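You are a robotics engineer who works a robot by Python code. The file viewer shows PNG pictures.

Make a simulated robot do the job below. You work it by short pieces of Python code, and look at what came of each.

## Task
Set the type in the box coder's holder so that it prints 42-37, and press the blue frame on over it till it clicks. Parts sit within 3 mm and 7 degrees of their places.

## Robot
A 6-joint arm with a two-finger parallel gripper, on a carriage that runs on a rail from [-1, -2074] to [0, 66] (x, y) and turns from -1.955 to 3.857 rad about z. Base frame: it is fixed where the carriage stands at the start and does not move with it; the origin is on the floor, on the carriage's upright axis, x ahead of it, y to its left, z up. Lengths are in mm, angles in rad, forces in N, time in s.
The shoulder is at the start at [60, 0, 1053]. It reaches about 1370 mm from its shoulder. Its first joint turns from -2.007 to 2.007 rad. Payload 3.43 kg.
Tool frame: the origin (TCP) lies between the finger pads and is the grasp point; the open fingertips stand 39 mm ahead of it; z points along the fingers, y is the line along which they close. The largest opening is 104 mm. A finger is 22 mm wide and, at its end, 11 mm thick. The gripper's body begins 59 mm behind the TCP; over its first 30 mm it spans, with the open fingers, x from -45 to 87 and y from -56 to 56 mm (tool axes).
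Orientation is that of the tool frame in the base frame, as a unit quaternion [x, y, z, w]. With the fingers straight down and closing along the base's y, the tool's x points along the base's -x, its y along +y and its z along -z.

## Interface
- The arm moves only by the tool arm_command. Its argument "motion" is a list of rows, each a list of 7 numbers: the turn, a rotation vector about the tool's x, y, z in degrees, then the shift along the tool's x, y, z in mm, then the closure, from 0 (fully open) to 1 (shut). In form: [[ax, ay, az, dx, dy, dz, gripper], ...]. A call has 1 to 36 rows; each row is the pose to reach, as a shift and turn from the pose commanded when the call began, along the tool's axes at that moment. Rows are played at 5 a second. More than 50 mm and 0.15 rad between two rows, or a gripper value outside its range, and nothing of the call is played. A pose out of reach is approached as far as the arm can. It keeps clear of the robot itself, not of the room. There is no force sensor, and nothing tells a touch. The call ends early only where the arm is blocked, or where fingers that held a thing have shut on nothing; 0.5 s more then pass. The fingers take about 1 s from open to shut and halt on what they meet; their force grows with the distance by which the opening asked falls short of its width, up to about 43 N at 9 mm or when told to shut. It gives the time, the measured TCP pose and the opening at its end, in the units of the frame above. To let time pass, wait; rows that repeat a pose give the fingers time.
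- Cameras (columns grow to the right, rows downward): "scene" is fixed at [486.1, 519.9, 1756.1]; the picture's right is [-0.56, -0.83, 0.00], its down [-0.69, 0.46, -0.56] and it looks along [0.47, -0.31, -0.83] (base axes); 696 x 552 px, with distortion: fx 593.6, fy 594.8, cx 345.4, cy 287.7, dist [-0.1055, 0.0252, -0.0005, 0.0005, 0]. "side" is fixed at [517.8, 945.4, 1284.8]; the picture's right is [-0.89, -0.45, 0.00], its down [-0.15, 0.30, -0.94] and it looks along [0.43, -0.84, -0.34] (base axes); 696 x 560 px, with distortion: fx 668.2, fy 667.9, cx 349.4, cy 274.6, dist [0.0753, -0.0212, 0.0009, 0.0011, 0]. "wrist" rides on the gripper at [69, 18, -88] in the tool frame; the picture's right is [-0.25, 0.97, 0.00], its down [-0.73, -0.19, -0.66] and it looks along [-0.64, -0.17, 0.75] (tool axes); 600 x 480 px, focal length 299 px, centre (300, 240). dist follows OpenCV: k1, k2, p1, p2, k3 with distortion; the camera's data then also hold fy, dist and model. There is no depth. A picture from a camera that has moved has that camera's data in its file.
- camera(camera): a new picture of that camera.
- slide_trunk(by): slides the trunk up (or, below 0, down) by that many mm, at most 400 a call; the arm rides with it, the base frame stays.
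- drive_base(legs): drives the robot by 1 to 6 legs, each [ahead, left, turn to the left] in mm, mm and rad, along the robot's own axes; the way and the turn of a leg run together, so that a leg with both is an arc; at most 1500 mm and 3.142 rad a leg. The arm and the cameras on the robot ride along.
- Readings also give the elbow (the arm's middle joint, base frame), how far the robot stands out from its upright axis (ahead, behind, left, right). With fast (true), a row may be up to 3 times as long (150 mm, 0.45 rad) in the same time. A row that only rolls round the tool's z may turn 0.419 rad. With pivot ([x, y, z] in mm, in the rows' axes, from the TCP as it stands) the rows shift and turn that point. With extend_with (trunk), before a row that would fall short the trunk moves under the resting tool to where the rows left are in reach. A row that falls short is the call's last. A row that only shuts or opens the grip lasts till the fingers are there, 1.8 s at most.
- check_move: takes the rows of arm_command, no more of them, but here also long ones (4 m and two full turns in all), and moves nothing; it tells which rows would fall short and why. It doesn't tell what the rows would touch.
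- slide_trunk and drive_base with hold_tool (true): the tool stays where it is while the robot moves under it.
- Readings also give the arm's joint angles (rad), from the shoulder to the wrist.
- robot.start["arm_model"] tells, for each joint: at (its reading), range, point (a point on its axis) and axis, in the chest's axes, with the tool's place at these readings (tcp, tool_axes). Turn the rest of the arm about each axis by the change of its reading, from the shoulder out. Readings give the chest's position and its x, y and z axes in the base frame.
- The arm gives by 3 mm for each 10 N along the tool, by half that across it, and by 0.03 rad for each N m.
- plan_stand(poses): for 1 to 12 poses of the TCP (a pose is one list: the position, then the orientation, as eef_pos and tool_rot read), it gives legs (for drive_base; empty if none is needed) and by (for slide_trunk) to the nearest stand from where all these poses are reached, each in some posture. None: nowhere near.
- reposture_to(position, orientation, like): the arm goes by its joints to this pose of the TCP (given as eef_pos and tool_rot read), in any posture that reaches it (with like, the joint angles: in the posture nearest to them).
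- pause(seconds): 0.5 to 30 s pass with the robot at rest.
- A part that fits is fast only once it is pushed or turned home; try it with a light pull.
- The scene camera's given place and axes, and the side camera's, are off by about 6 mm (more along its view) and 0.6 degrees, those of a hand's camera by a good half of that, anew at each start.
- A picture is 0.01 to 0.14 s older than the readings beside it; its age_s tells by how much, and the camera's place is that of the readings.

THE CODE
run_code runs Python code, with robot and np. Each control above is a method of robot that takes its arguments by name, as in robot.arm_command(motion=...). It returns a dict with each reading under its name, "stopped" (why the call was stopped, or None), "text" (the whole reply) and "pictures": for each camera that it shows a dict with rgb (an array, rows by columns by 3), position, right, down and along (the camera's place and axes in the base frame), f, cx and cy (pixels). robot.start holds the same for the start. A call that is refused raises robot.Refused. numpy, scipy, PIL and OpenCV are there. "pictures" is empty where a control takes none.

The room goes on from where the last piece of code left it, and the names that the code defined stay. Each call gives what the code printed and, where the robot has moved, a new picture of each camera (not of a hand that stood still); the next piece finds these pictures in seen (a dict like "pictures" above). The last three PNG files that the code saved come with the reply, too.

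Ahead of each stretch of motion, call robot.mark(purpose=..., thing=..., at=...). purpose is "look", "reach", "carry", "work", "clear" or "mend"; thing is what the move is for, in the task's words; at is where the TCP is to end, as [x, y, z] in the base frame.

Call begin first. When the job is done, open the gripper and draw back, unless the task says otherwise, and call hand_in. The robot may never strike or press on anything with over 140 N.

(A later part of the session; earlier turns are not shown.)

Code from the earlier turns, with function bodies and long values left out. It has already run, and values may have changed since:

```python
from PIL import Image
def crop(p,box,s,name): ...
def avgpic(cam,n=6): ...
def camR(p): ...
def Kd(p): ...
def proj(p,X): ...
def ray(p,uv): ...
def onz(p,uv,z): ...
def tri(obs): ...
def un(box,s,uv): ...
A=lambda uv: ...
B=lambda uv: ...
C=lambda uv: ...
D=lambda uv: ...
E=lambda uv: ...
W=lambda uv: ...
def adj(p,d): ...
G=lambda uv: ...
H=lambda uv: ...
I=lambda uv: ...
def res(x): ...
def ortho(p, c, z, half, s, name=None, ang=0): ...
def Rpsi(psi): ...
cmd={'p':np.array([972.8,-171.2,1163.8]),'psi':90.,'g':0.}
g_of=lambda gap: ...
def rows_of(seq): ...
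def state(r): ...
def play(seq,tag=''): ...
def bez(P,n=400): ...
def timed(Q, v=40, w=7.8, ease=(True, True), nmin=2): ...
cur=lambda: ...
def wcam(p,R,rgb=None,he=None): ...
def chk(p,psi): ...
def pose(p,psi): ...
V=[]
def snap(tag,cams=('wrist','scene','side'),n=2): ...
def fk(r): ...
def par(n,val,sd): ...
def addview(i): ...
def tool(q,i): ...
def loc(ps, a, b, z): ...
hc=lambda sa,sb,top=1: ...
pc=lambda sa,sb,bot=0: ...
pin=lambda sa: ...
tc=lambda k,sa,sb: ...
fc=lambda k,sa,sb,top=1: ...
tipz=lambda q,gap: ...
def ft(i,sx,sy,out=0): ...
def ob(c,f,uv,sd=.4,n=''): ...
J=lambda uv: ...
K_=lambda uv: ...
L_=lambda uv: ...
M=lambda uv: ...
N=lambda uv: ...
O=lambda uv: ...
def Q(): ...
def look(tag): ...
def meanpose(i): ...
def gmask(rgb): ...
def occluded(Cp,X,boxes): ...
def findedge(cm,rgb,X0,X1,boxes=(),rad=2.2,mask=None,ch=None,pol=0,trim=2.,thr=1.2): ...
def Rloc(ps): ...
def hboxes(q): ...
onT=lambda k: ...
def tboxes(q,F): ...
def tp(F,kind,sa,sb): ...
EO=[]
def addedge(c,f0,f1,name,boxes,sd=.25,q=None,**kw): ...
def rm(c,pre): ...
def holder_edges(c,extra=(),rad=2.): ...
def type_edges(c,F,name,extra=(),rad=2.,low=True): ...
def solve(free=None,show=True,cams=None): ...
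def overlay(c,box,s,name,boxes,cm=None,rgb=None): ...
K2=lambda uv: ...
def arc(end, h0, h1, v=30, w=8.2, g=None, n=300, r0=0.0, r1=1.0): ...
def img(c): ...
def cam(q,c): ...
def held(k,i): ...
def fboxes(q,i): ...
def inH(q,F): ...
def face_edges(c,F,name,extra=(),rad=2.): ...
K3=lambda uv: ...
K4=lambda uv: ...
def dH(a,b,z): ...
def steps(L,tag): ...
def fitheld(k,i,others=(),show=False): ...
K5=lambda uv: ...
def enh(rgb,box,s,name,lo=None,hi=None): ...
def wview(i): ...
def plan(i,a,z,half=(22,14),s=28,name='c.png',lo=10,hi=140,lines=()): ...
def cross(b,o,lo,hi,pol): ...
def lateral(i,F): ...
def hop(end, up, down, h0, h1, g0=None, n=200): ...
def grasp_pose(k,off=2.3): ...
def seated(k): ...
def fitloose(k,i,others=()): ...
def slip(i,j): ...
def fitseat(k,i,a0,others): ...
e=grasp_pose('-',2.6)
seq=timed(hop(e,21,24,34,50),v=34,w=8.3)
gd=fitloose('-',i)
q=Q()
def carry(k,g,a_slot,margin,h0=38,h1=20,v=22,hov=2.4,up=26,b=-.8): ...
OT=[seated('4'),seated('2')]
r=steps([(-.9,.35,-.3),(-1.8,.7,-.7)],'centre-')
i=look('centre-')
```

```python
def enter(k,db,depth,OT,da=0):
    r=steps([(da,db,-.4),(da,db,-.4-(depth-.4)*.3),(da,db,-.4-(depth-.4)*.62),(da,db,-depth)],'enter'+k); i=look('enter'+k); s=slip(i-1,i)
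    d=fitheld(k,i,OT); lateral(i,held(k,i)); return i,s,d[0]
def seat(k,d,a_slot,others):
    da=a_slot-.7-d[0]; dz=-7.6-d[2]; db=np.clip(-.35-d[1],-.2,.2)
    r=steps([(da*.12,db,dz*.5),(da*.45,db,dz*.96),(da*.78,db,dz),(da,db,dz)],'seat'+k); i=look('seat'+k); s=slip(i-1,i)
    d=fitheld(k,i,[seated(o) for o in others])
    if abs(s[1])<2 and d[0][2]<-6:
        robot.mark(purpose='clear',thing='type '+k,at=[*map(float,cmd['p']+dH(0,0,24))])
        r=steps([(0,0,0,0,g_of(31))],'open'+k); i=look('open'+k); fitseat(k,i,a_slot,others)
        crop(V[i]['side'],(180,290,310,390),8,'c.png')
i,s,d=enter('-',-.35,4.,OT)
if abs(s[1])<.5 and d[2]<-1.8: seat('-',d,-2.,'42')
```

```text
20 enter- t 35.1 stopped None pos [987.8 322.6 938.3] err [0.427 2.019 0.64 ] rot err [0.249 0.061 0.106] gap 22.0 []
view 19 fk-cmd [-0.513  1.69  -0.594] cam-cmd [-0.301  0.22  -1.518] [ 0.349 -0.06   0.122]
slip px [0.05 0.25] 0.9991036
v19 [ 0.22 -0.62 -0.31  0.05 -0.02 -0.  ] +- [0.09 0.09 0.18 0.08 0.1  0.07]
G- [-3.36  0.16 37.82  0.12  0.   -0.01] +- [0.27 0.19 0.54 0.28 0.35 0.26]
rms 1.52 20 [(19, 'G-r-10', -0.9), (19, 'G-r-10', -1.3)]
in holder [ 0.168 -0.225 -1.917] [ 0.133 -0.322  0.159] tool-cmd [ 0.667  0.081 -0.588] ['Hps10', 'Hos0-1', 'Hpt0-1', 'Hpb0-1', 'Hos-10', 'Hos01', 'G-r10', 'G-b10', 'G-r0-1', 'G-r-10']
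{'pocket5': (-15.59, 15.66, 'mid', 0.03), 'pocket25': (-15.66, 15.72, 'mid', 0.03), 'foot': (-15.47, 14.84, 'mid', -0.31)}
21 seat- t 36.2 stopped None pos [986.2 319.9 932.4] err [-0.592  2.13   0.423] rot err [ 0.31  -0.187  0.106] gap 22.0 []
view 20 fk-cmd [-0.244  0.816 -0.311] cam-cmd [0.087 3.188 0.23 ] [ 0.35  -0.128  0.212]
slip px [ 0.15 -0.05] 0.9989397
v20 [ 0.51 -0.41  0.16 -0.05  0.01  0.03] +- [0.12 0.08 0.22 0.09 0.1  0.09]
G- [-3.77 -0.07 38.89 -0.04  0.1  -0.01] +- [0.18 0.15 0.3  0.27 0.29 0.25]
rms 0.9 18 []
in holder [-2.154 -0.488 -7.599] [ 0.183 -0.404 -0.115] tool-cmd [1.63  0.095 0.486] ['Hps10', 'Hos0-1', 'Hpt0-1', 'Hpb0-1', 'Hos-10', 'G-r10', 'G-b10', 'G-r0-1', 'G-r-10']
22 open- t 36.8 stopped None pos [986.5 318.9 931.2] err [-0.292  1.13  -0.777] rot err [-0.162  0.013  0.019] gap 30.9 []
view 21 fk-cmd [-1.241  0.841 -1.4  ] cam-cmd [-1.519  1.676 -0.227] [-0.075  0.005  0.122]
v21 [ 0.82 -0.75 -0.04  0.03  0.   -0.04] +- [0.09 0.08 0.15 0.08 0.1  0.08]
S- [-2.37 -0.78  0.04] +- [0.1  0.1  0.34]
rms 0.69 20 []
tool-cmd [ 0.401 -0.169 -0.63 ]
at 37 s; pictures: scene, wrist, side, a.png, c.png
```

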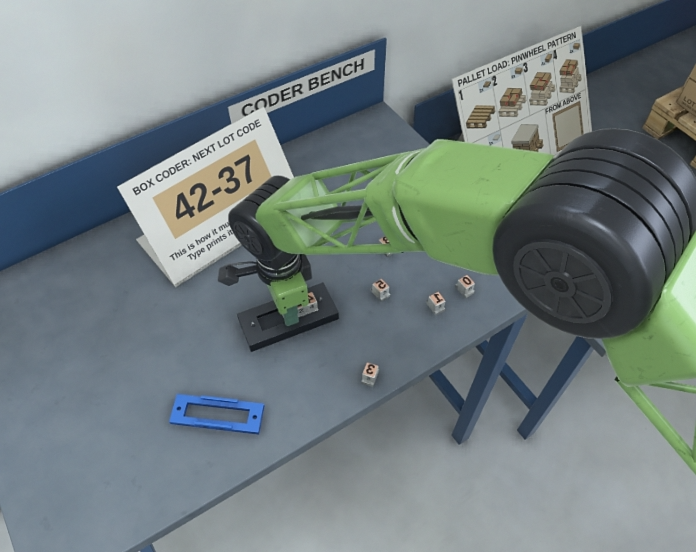

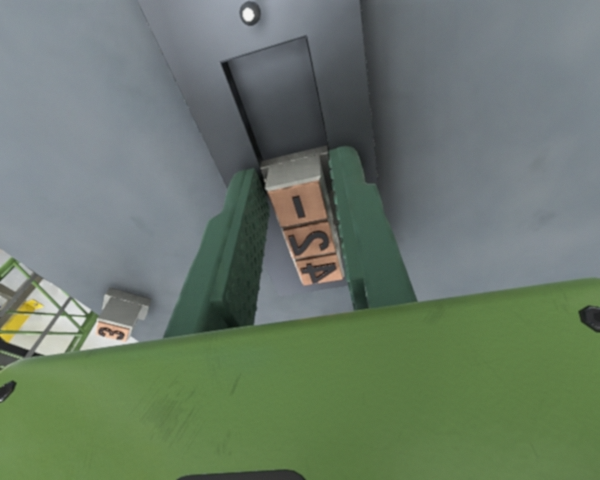

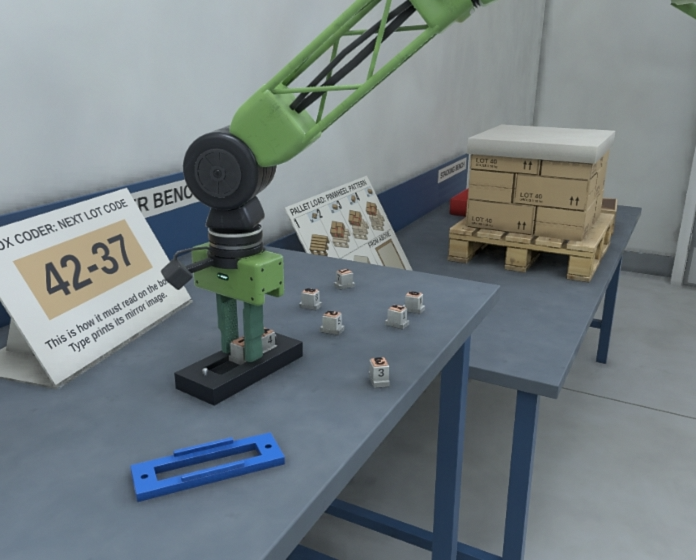

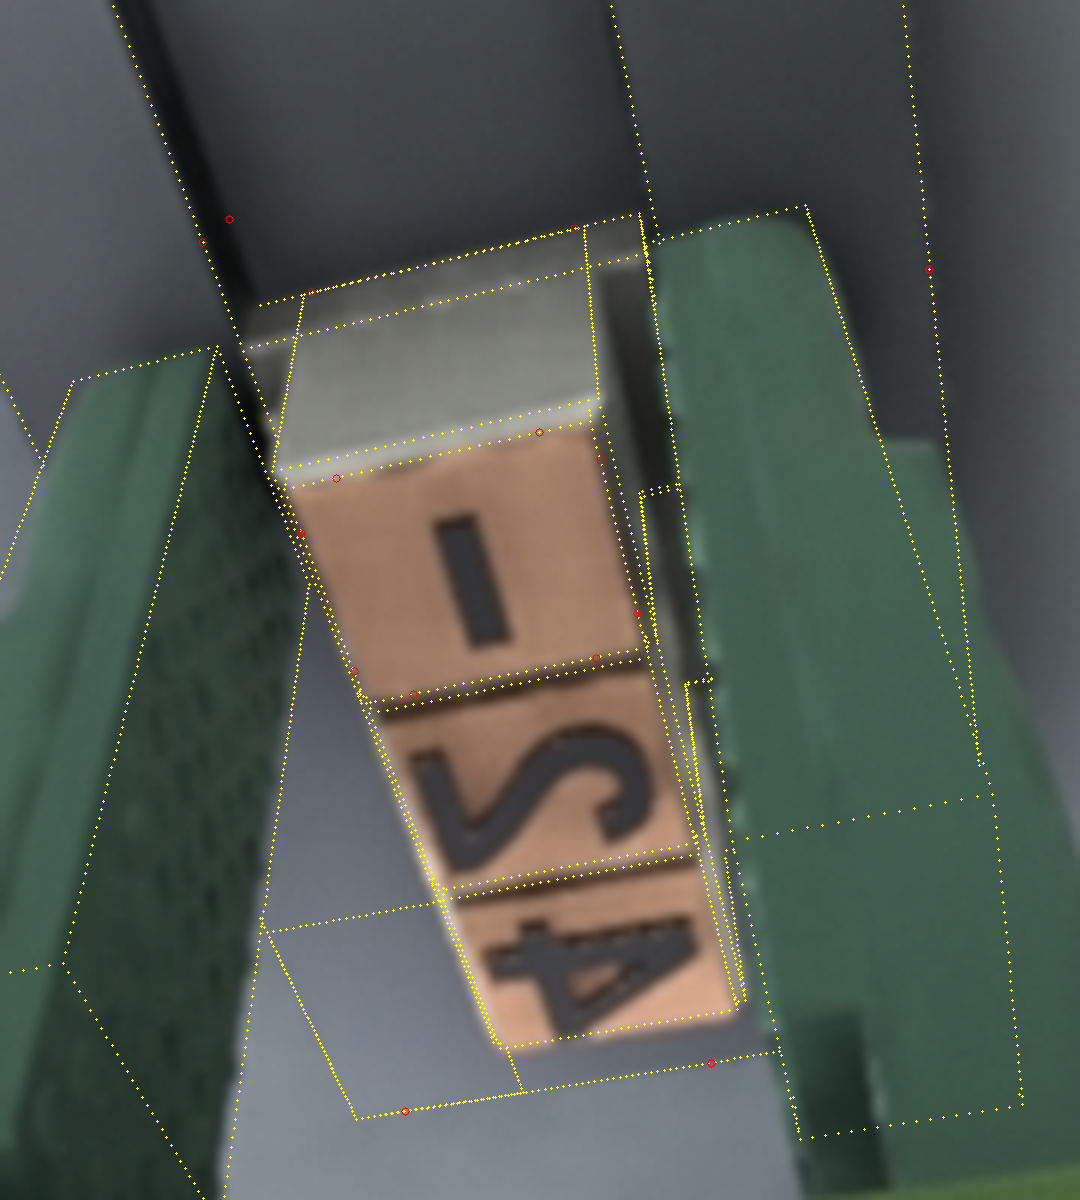

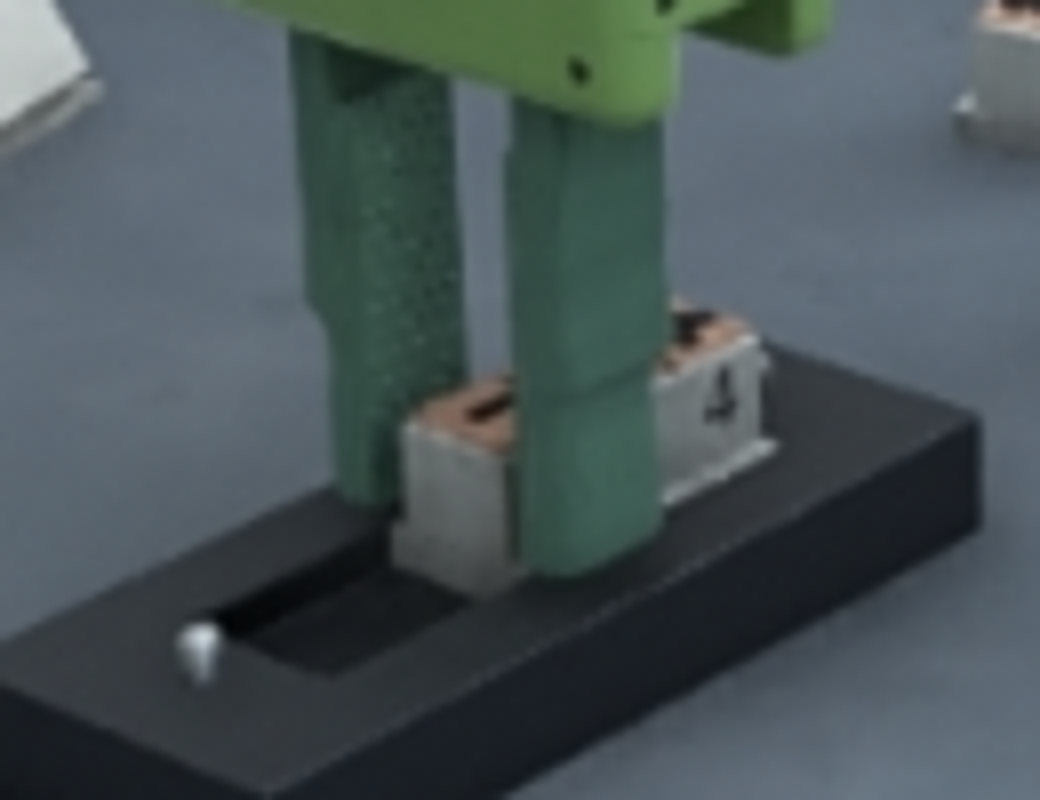

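```python
e=grasp_pose('3',2.6); robot.mark(purpose='reach',thing='type 3',at=[*map(float,e[:3])])
seq=timed(hop(e,23,24,32,50),v=32,w=8.3); print(len(seq))
r=play(seq,'at3'); i=look('at3'); g3=fitloose('3',i)
q=Q(); ortho(wview(i),q['T3'],q['zt'][0]+q['Tr'][2],16,20,'b.png',q['T3'][2]);
```

```text
10
23 at3 t 39.1 stopped None pos [823.3 262.6 917.7] err [-0.03  -0.976 -2.459] rot err [0.108 0.037 0.192] gap 41.8 []
view 22 fk-cmd [ 0.503 -1.225 -2.08 ] cam-cmd [ 1.113  0.871 -2.633] [-0.038 -0.049  0.335]
v22 [ 1.26  0.52  0.64  0.01 -0.01 -0.02] +- [0.19 0.1  0.28 0.09 0.09 0.1 ]
T3 [821.25 261.97 -52.17] +- [0.07 0.06 0.24]
rms 1.03 816 [(1, 'Hpb10', -1.0), (2, 'Hps01', -0.8), (3, 'Hps01', -0.8), (4, 'Hos0-1', -0.8), (5, 'Hos0-1', -0.9), (5, 'T3r-10', -0.8), (6, 'Hos0-1', -0.8), (8, 'Hos0-1', -0.9), (10, 'Hpb10', -0.9), (10, 'Hpb10', -1.3), (10, 'Hps0-1', 0.9), (10, 'Hpt01', 1.0), (10, 'Hpt01', 1.0), (10, 'Hpb01', -1.2), (10, 'Hpb01', -1.2), (12, 'Hos0-1', -0.8), (17, 'Hos-10', -0.9), (18, 'G-r-10', -1.0), (19, 'G-r-10', -1.6), (19, 'G-r-10', -1.9)]
in tool [-4.1  -1.15 38.46] [-0.001 -0.061  0.009] ['T3r10', 'T3b10', 'T3r0-1', 'T3f0-1', 'T3r-10', 'T3r01', 'T3b01', 'T3v-1']
at 39 s; pictures: scene, wrist, side, a.png, b.png
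```

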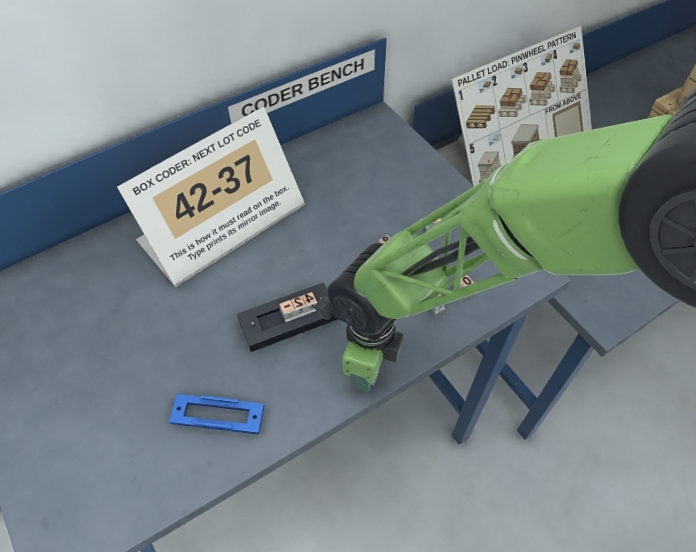

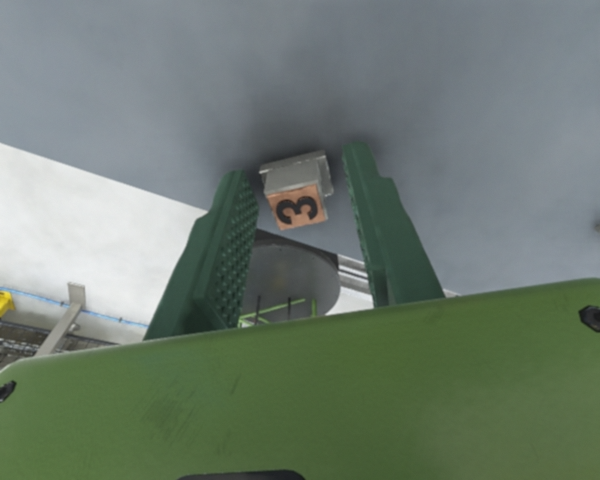

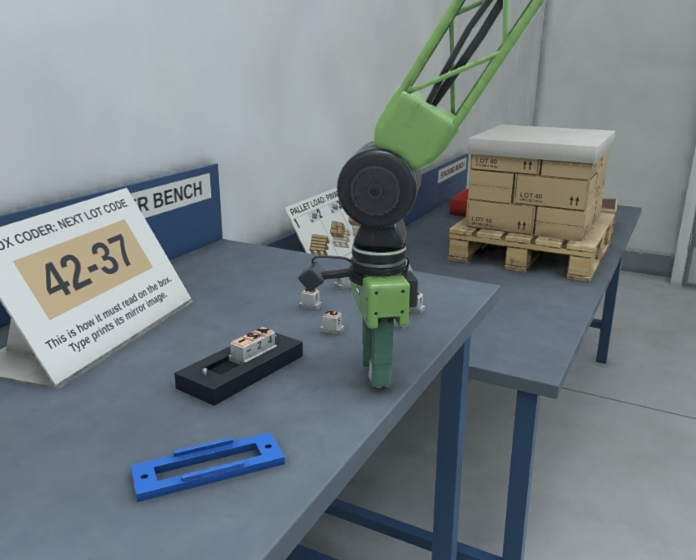

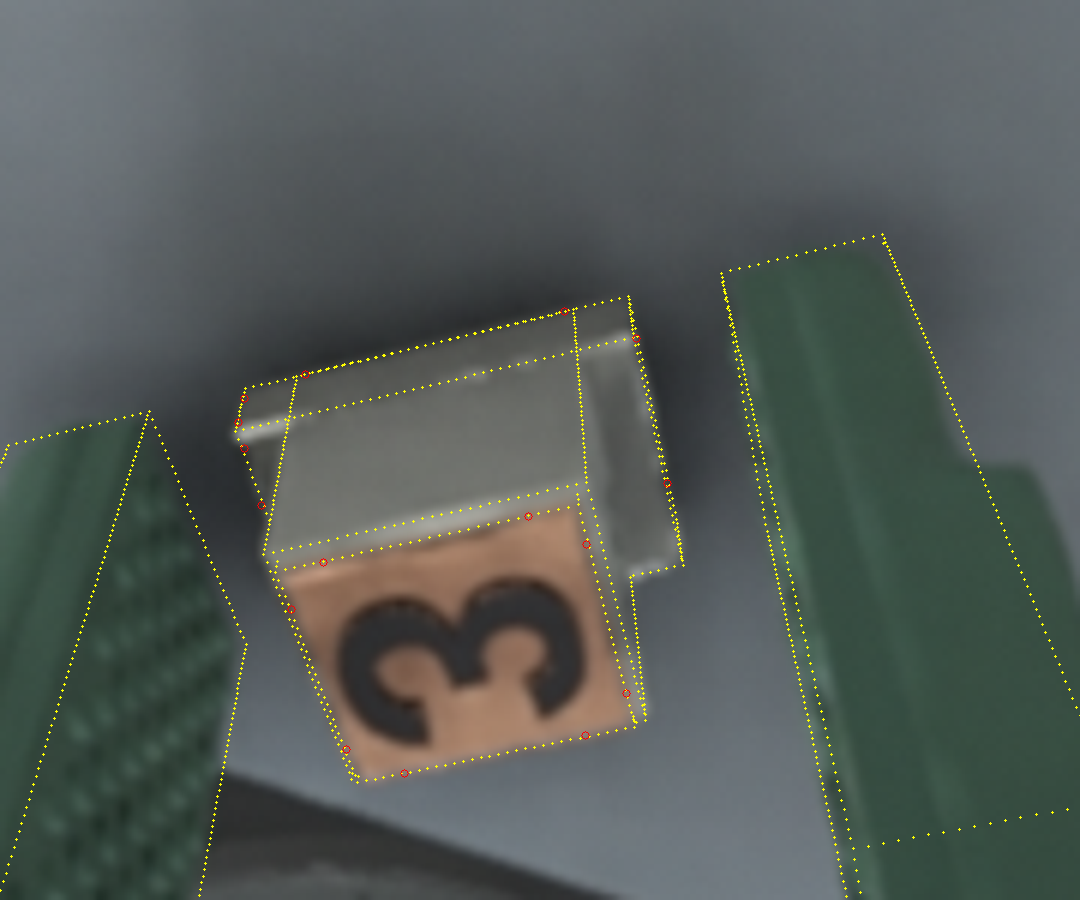

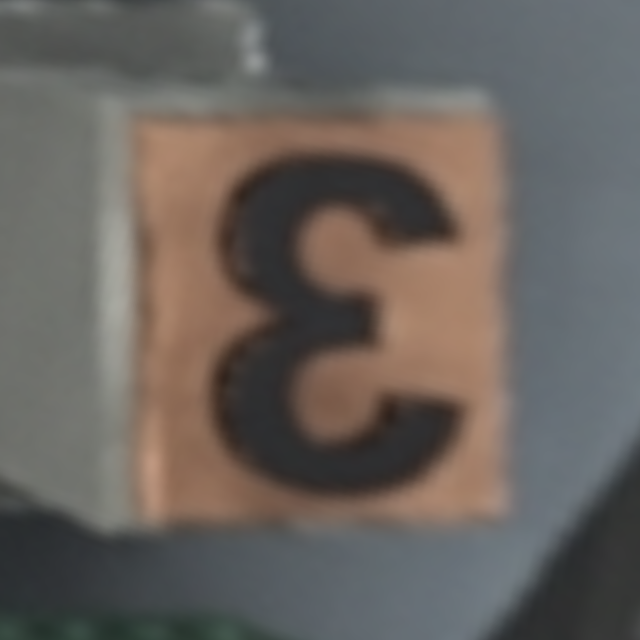

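```python
EO[:]=[o for o in EO if o[4]!='G-r-10']
OT=[seated(k) for k in '42-']
i=carry('3',g3,17.3,2.2,h0=44,h1=32,v=28,up=24,b=-.6)
d=fitheld('3',i,OT); lateral(i,held('3',i)); crop(V[i]['side'],(180,290,310,390),8,'b.png')
```

```text
24 close3 t 39.9 stopped None pos [823.6 263.  918.1] err [ 0.27  -0.576 -2.059] rot err [0.108 0.037 0.192] gap 22.0 []
[[823.0, 264.0, 930.0], [824.0, 264.0, 949.0], [842.0, 272.0, 967.0], [866.0, 284.0, 976.0], [891.0, 295.0, 982.0], [916.0, 307.0, 984.0], [941.0, 318.0, 985.0], [966.0, 330.0, 982.0], [989.0, 341.0, 971.0], [991.0, 341.0, 952.0], [991.0, 341.0, 942.0]]
25 hover3 t 42.5 stopped None pos [992.2 341.7 941. ] err [ 1.629  0.415 -1.015] rot err [0.    0.    0.019] gap 22.0 []
view 23 fk-cmd [ 0.283  0.737 -1.208] cam-cmd [-0.309  1.384 -1.206] [-0.155 -0.056  0.029]
v23 [-0.    0.37  0.05 -0.13  0.   -0.04] +- [0.1  0.08 0.19 0.1  0.1  0.07]
G3 [-4.    0.   38.48 -0.04  0.14  0.09] +- [0.2  0.3  0.38 0.29 0.29 0.26]
rms 1.74 20 [(23, 'Hob10', -1.4), (23, 'Hob10', -1.4), (23, 'Hos0-1', -1.0)]
in holder [20.727 -0.135  1.508] [-0.116  0.066 -0.096] tool-cmd [ 1.262  0.429 -0.885] ['Hot10', 'Hob10', 'Hps10', 'Hos0-1', 'Hpt0-1', 'Hpb0-1', 'Hos-10', 'Hos01', 'G3r10', 'G3b10']
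{'pocket5': (-15.53, 15.59, 'mid', 0.03), 'foot': (-15.41, 14.97, 'mid', -0.22)}
at 43 s; pictures: scene, wrist, side, a.png, b.png
```

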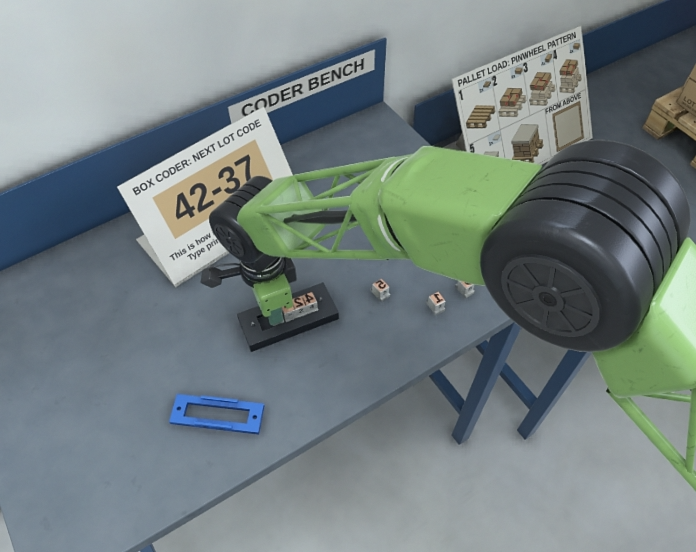

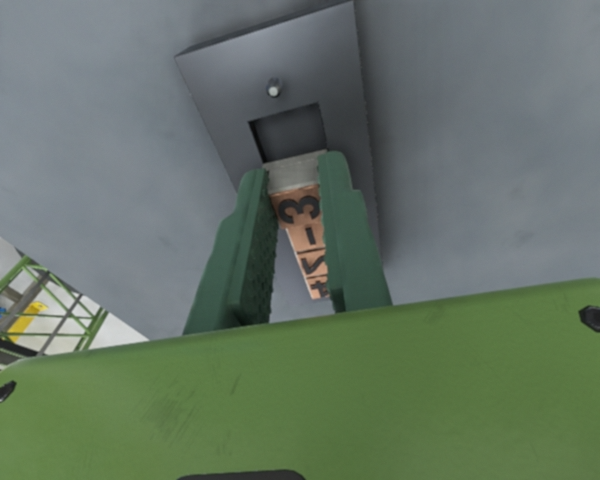

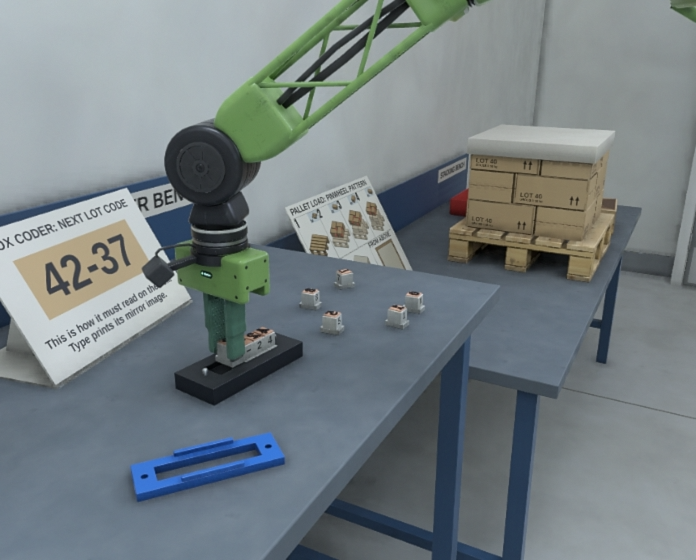

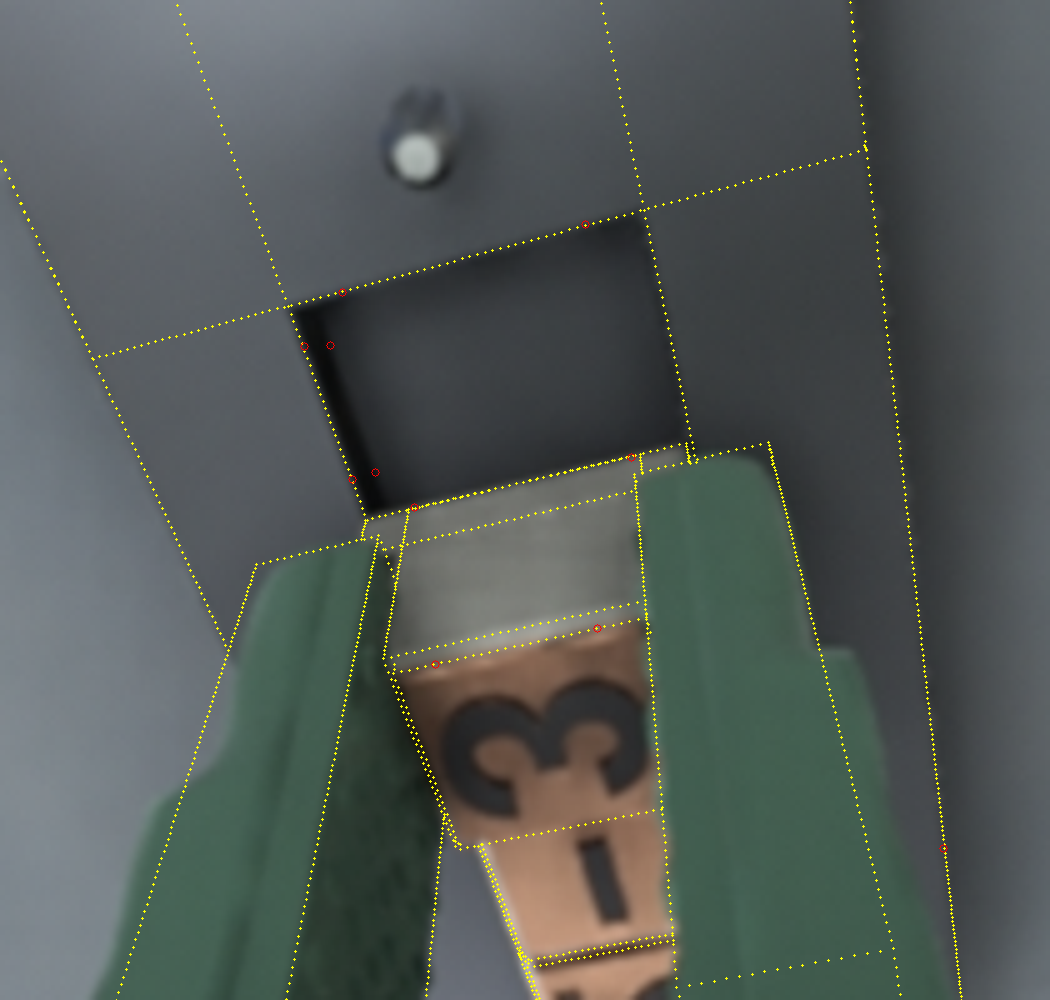

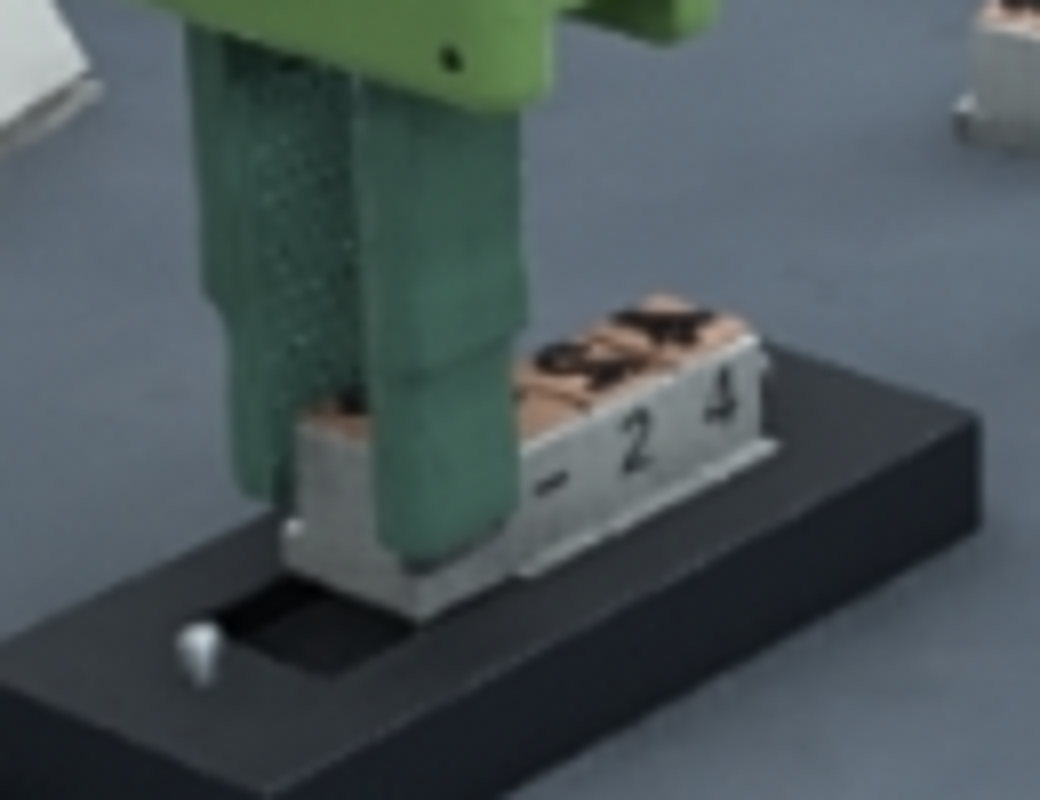

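```python
i,s,d=enter('3',0.,4.,OT)
if abs(s[1])<.5 and d[2]<-1.8: seat('3',d,17.4,'42-')
```

```text
26 enter3 t 43.5 stopped None pos [990.  340.7 938.3] err [-0.571 -0.585  0.285] rot err [0.    0.    0.019] gap 22.0 []
view 24 fk-cmd [-0.292  0.538  0.918] cam-cmd [-0.143  2.802 -1.008] [-0.148 -0.044  0.014]
slip px [ 0.25 -0.15] 0.99908644
v24 [ 0.96  0.38  0.44 -0.26  0.01 -0.02] +- [0.1  0.09 0.19 0.12 0.1  0.07]
G3 [-4.   -0.04 38.47 -0.08  0.11  0.04] +- [0.19 0.16 0.36 0.28 0.29 0.25]
rms 1.56 22 [(24, 'Hob10', -1.3), (24, 'Hob10', -1.2), (24, 'Hos0-1', -0.8)]
in holder [20.719 -0.099 -0.869] [-0.051  0.235 -0.132] tool-cmd [1.351 0.508 0.72 ] ['Hot10', 'Hob10', 'Hps10', 'Hos0-1', 'Hpt0-1', 'Hpb0-1', 'Hos-10', 'Hos01', 'G3r10', 'G3b10', 'G3r0-1']
{'pocket5': (-15.53, 15.66, 'mid', 0.06), 'foot': (-15.34, 14.78, 'mid', -0.28)}
at 44 s; pictures: scene, wrist, side, a.png
```

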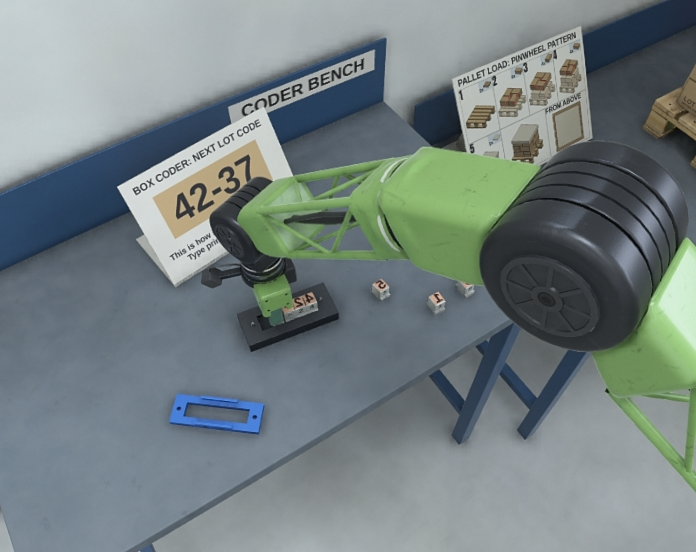

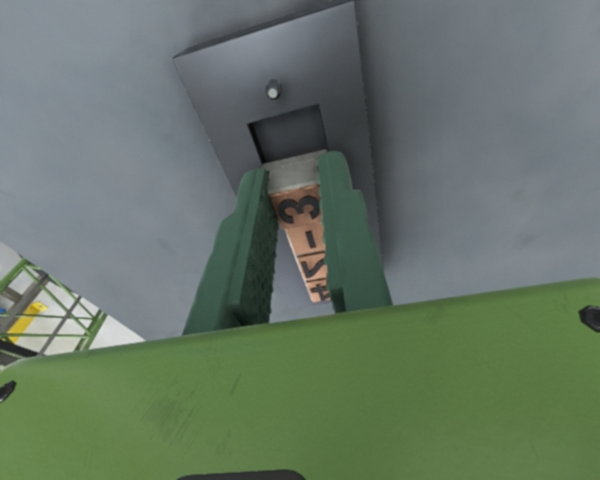

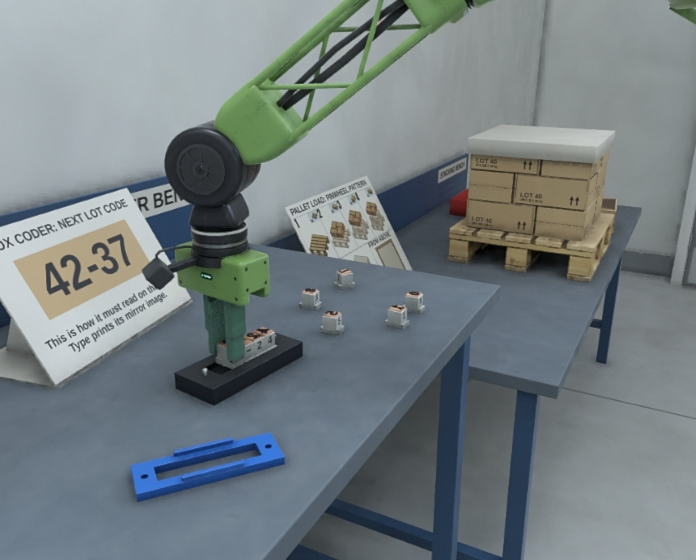

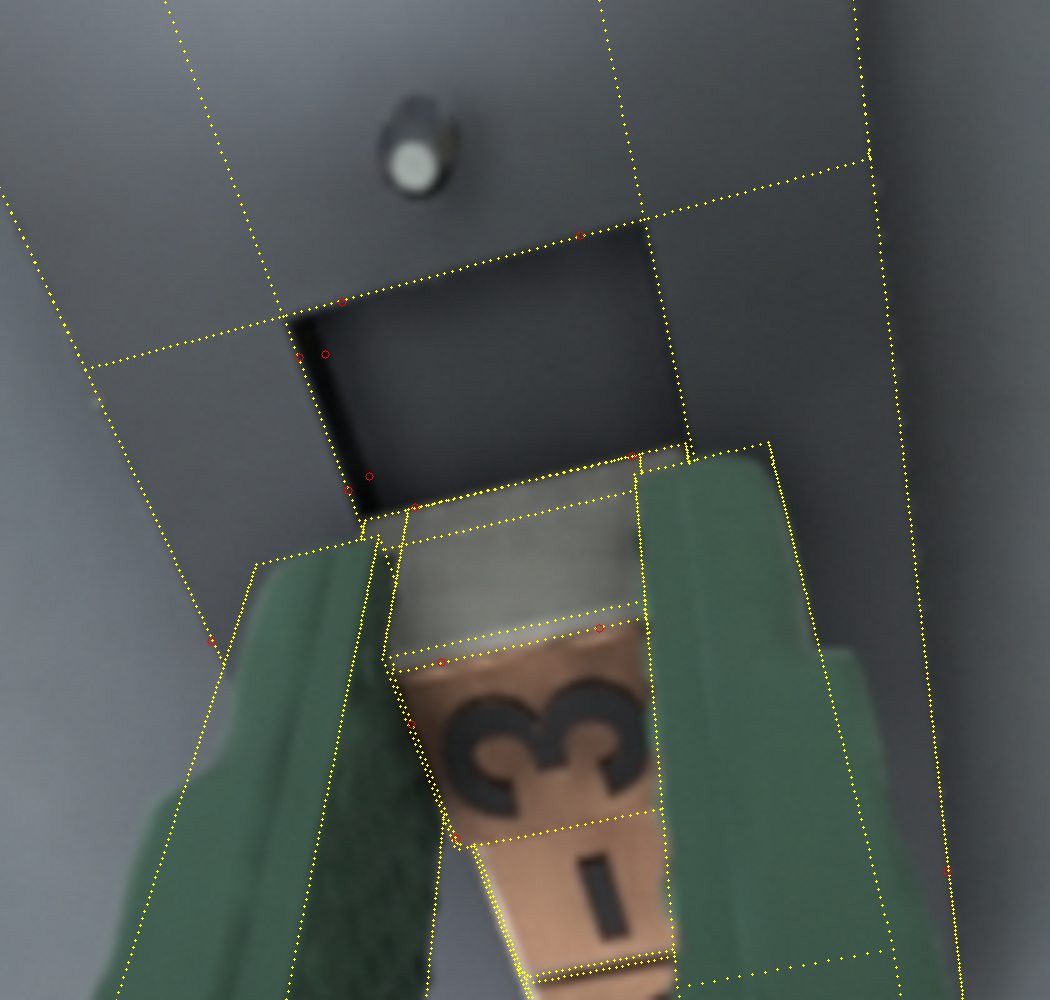

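```python
q=Q(); ims=[]
for i,k in ((5,'4b'),(13,'2'),(19,'-'),(23,'3'),(24,'3')):
    d,an=inH(q,held(k,i)); t=Rloc(q['H']).T@(tool(q,i)[0]+tool(q,i)[1][:,2]*39-loc(q['H'],0,0,q['zt'][0]+q['Hd'][2]))
    print(i,k,d,an,'tool pt',t,V[i]['st']['joint angles'],V[i]['st']['t'])
    ims.append(plan(i,d[0]+10,0,half=(20,3.5),s=32,lo=10,hi=110))
Image.fromarray(np.vstack(ims)).save('c.png')
Image.fromarray(np.hstack([np.array(crop(V[i]['side'],(205,335,260,375),12,'b.png')) for i in (23,24)])).save('b.png')
```

```text
5 4b [-38.314   0.631  -1.348] [-0.053 -0.231 -0.207] tool pt [-37.071   0.514  -5.803] [0.049, 0.946, 0.0, 1.353, 0.0, 0.845, 2.005] 12.1
13 2 [-18.757  -0.405  -2.541] [ 0.159 -0.101 -0.163] tool pt [-16.531  -0.351  -1.226] [0.03, 0.951, 0.0, 1.325, 0.0, 0.864, 2.023] 25.0
19 - [-0.24  -0.463 -2.99 ] [ 0.128 -0.418  0.006] tool pt [ 3.535 -0.397 -3.083] [0.01, 0.965, 0.0, 1.295, 0.005, 0.881, 2.04] 35.1
23 3 [20.725 -0.176  1.516] [-0.064  0.094 -0.136] tool pt [24.724 -0.133  0.975] [-0.009, 0.976, 0.0, 1.258, -0.002, 0.908, 2.066] 42.5
24 3 [20.719 -0.099 -0.869] [-0.051  0.235 -0.132] tool pt [24.716 -0.056 -1.42 ] [-0.009, 0.977, 0.0, 1.26, -0.002, 0.906, 2.066] 43.5
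at 44 s; pictures: c.png, b.png
```

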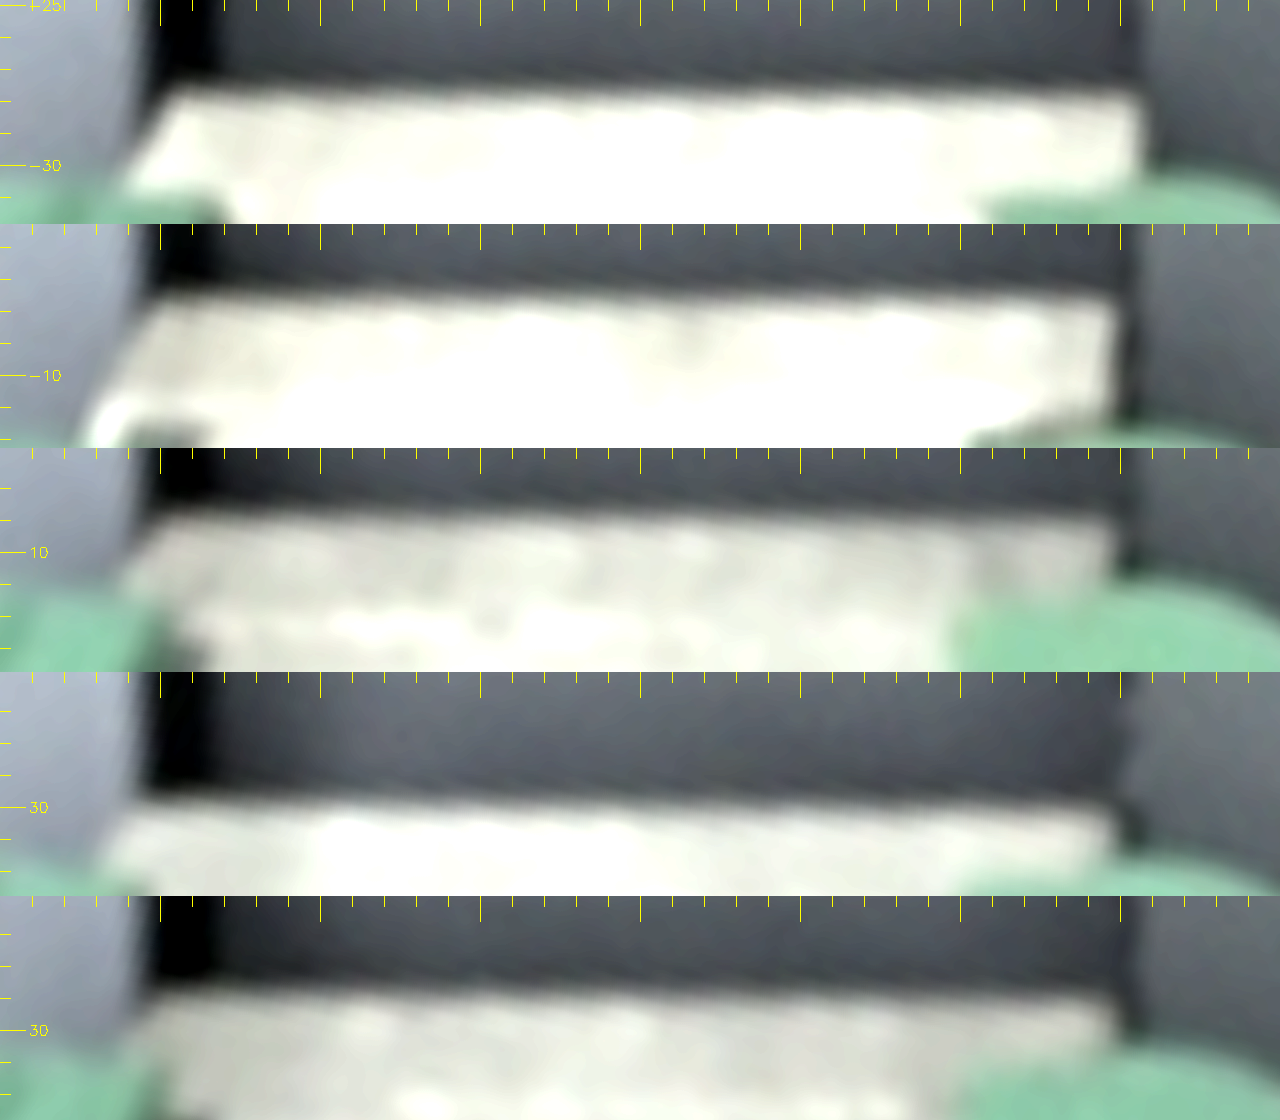

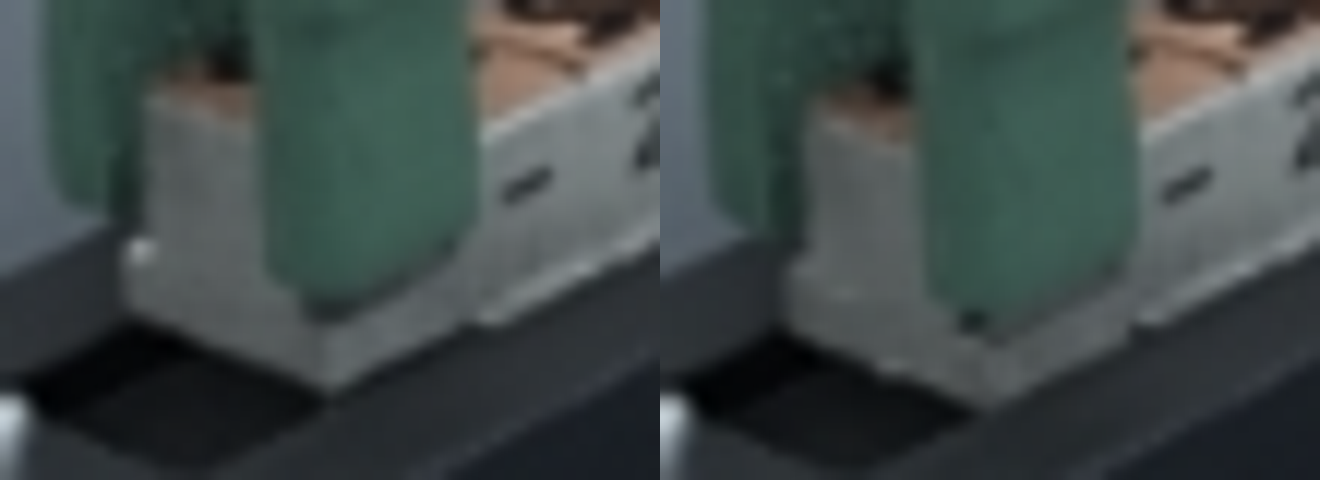

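```python
r=steps([(0,0,-1.3),(0,0,-3.)],'enter3b'); i=look('enter3b'); s=slip(i-1,i); d=fitheld('3',i,OT)[0]
if abs(s[1])<.5 and d[2]<-2.5: seat('3',d,17.4,'42-')
```

```text
27 enter3b t 44.2 stopped None pos [991.  341.6 934.5] err [ 0.429  0.315 -0.515] rot err [-0.087 -0.074  0.019] gap 22.0 []
view 25 fk-cmd [-0.596  0.086  0.28 ] cam-cmd [-0.225  0.604 -0.861] [-0.042 -0.11  -0.06 ]
slip px [-0.25  0.25] 0.9992199
v25 [ 0.34  0.28 -0.07 -0.45  0.02 -0.01] +- [0.13 0.09 0.25 0.14 0.1  0.08]
G3 [-4.14 -0.07 38.73 -0.1   0.08  0.1 ] +- [0.19 0.16 0.32 0.27 0.29 0.25]
rms 1.38 22 [(25, 'Hob10', -1.1), (25, 'Hob10', -1.0)]
in holder [19.731 -0.37  -5.058] [-0.118  0.445 -0.239] tool-cmd [ 0.618  0.211 -0.228] ['Hot10', 'Hob10', 'Hps10', 'Hos0-1', 'Hpt0-1', 'Hpb0-1', 'Hos-10', 'G3r10', 'G3b10', 'G3r0-1', 'G3r-10']
28 seat3 t 45.2 stopped None pos [990.  338.4 931.1] err [-0.106  0.11  -1.373] rot err [-0.087 -0.074  0.019] gap 22.0 []
view 26 fk-cmd [-0.648  1.319 -1.094] cam-cmd [-0.438  1.788 -1.011] [-0.071 -0.16   0.069]
slip px [ 0.25 -0.15] 0.99849963
v26 [ 0.9   0.8   1.17 -0.43 -0.01 -0.04] +- [0.09 0.09 0.19 0.14 0.1  0.06]
G3 [-4.19 -0.08 38.71 -0.07  0.01  0.03] +- [0.19 0.16 0.32 0.27 0.29 0.25]
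rms 1.65 24 [(26, 'Hob10', -1.2), (26, 'Hob10', -1.2), (26, 'Hos0-1', -0.8), (26, 'Hos-10', 1.2)]
in holder [17.939 -0.251 -7.129] [-0.015  0.487 -0.24 ] tool-cmd [1.898 0.296 0.225] ['Hot10', 'Hob10', 'Hps10', 'Hos0-1', 'Hpt0-1', 'Hpb0-1', 'Hos-10', 'Hos01', 'G3r10', 'G3b10', 'G3r0-1', 'G3r-10']
29 open3 t 45.8 stopped None pos [989.6 338.8 930.9] err [-0.506  0.51  -1.573] rot err [-0.013 -0.162  0.106] gap 30.8 []
view 27 fk-cmd [ 0.631 -0.622  0.986] cam-cmd [-0.318  2.178 -0.111] [-0.068 -0.153  0.097]
v27 [ 0.53  0.72  0.45 -0.82  0.02  0.01] +- [0.09 0.08 0.17 0.12 0.1  0.07]
S3 [17.38 -0.82 -0.19] +- [0.11 0.1  0.37]
rms 1.32 26 []
tool-cmd [1.437 0.333 0.43 ]
at 46 s; pictures: scene, wrist, side, a.png, c.png
```

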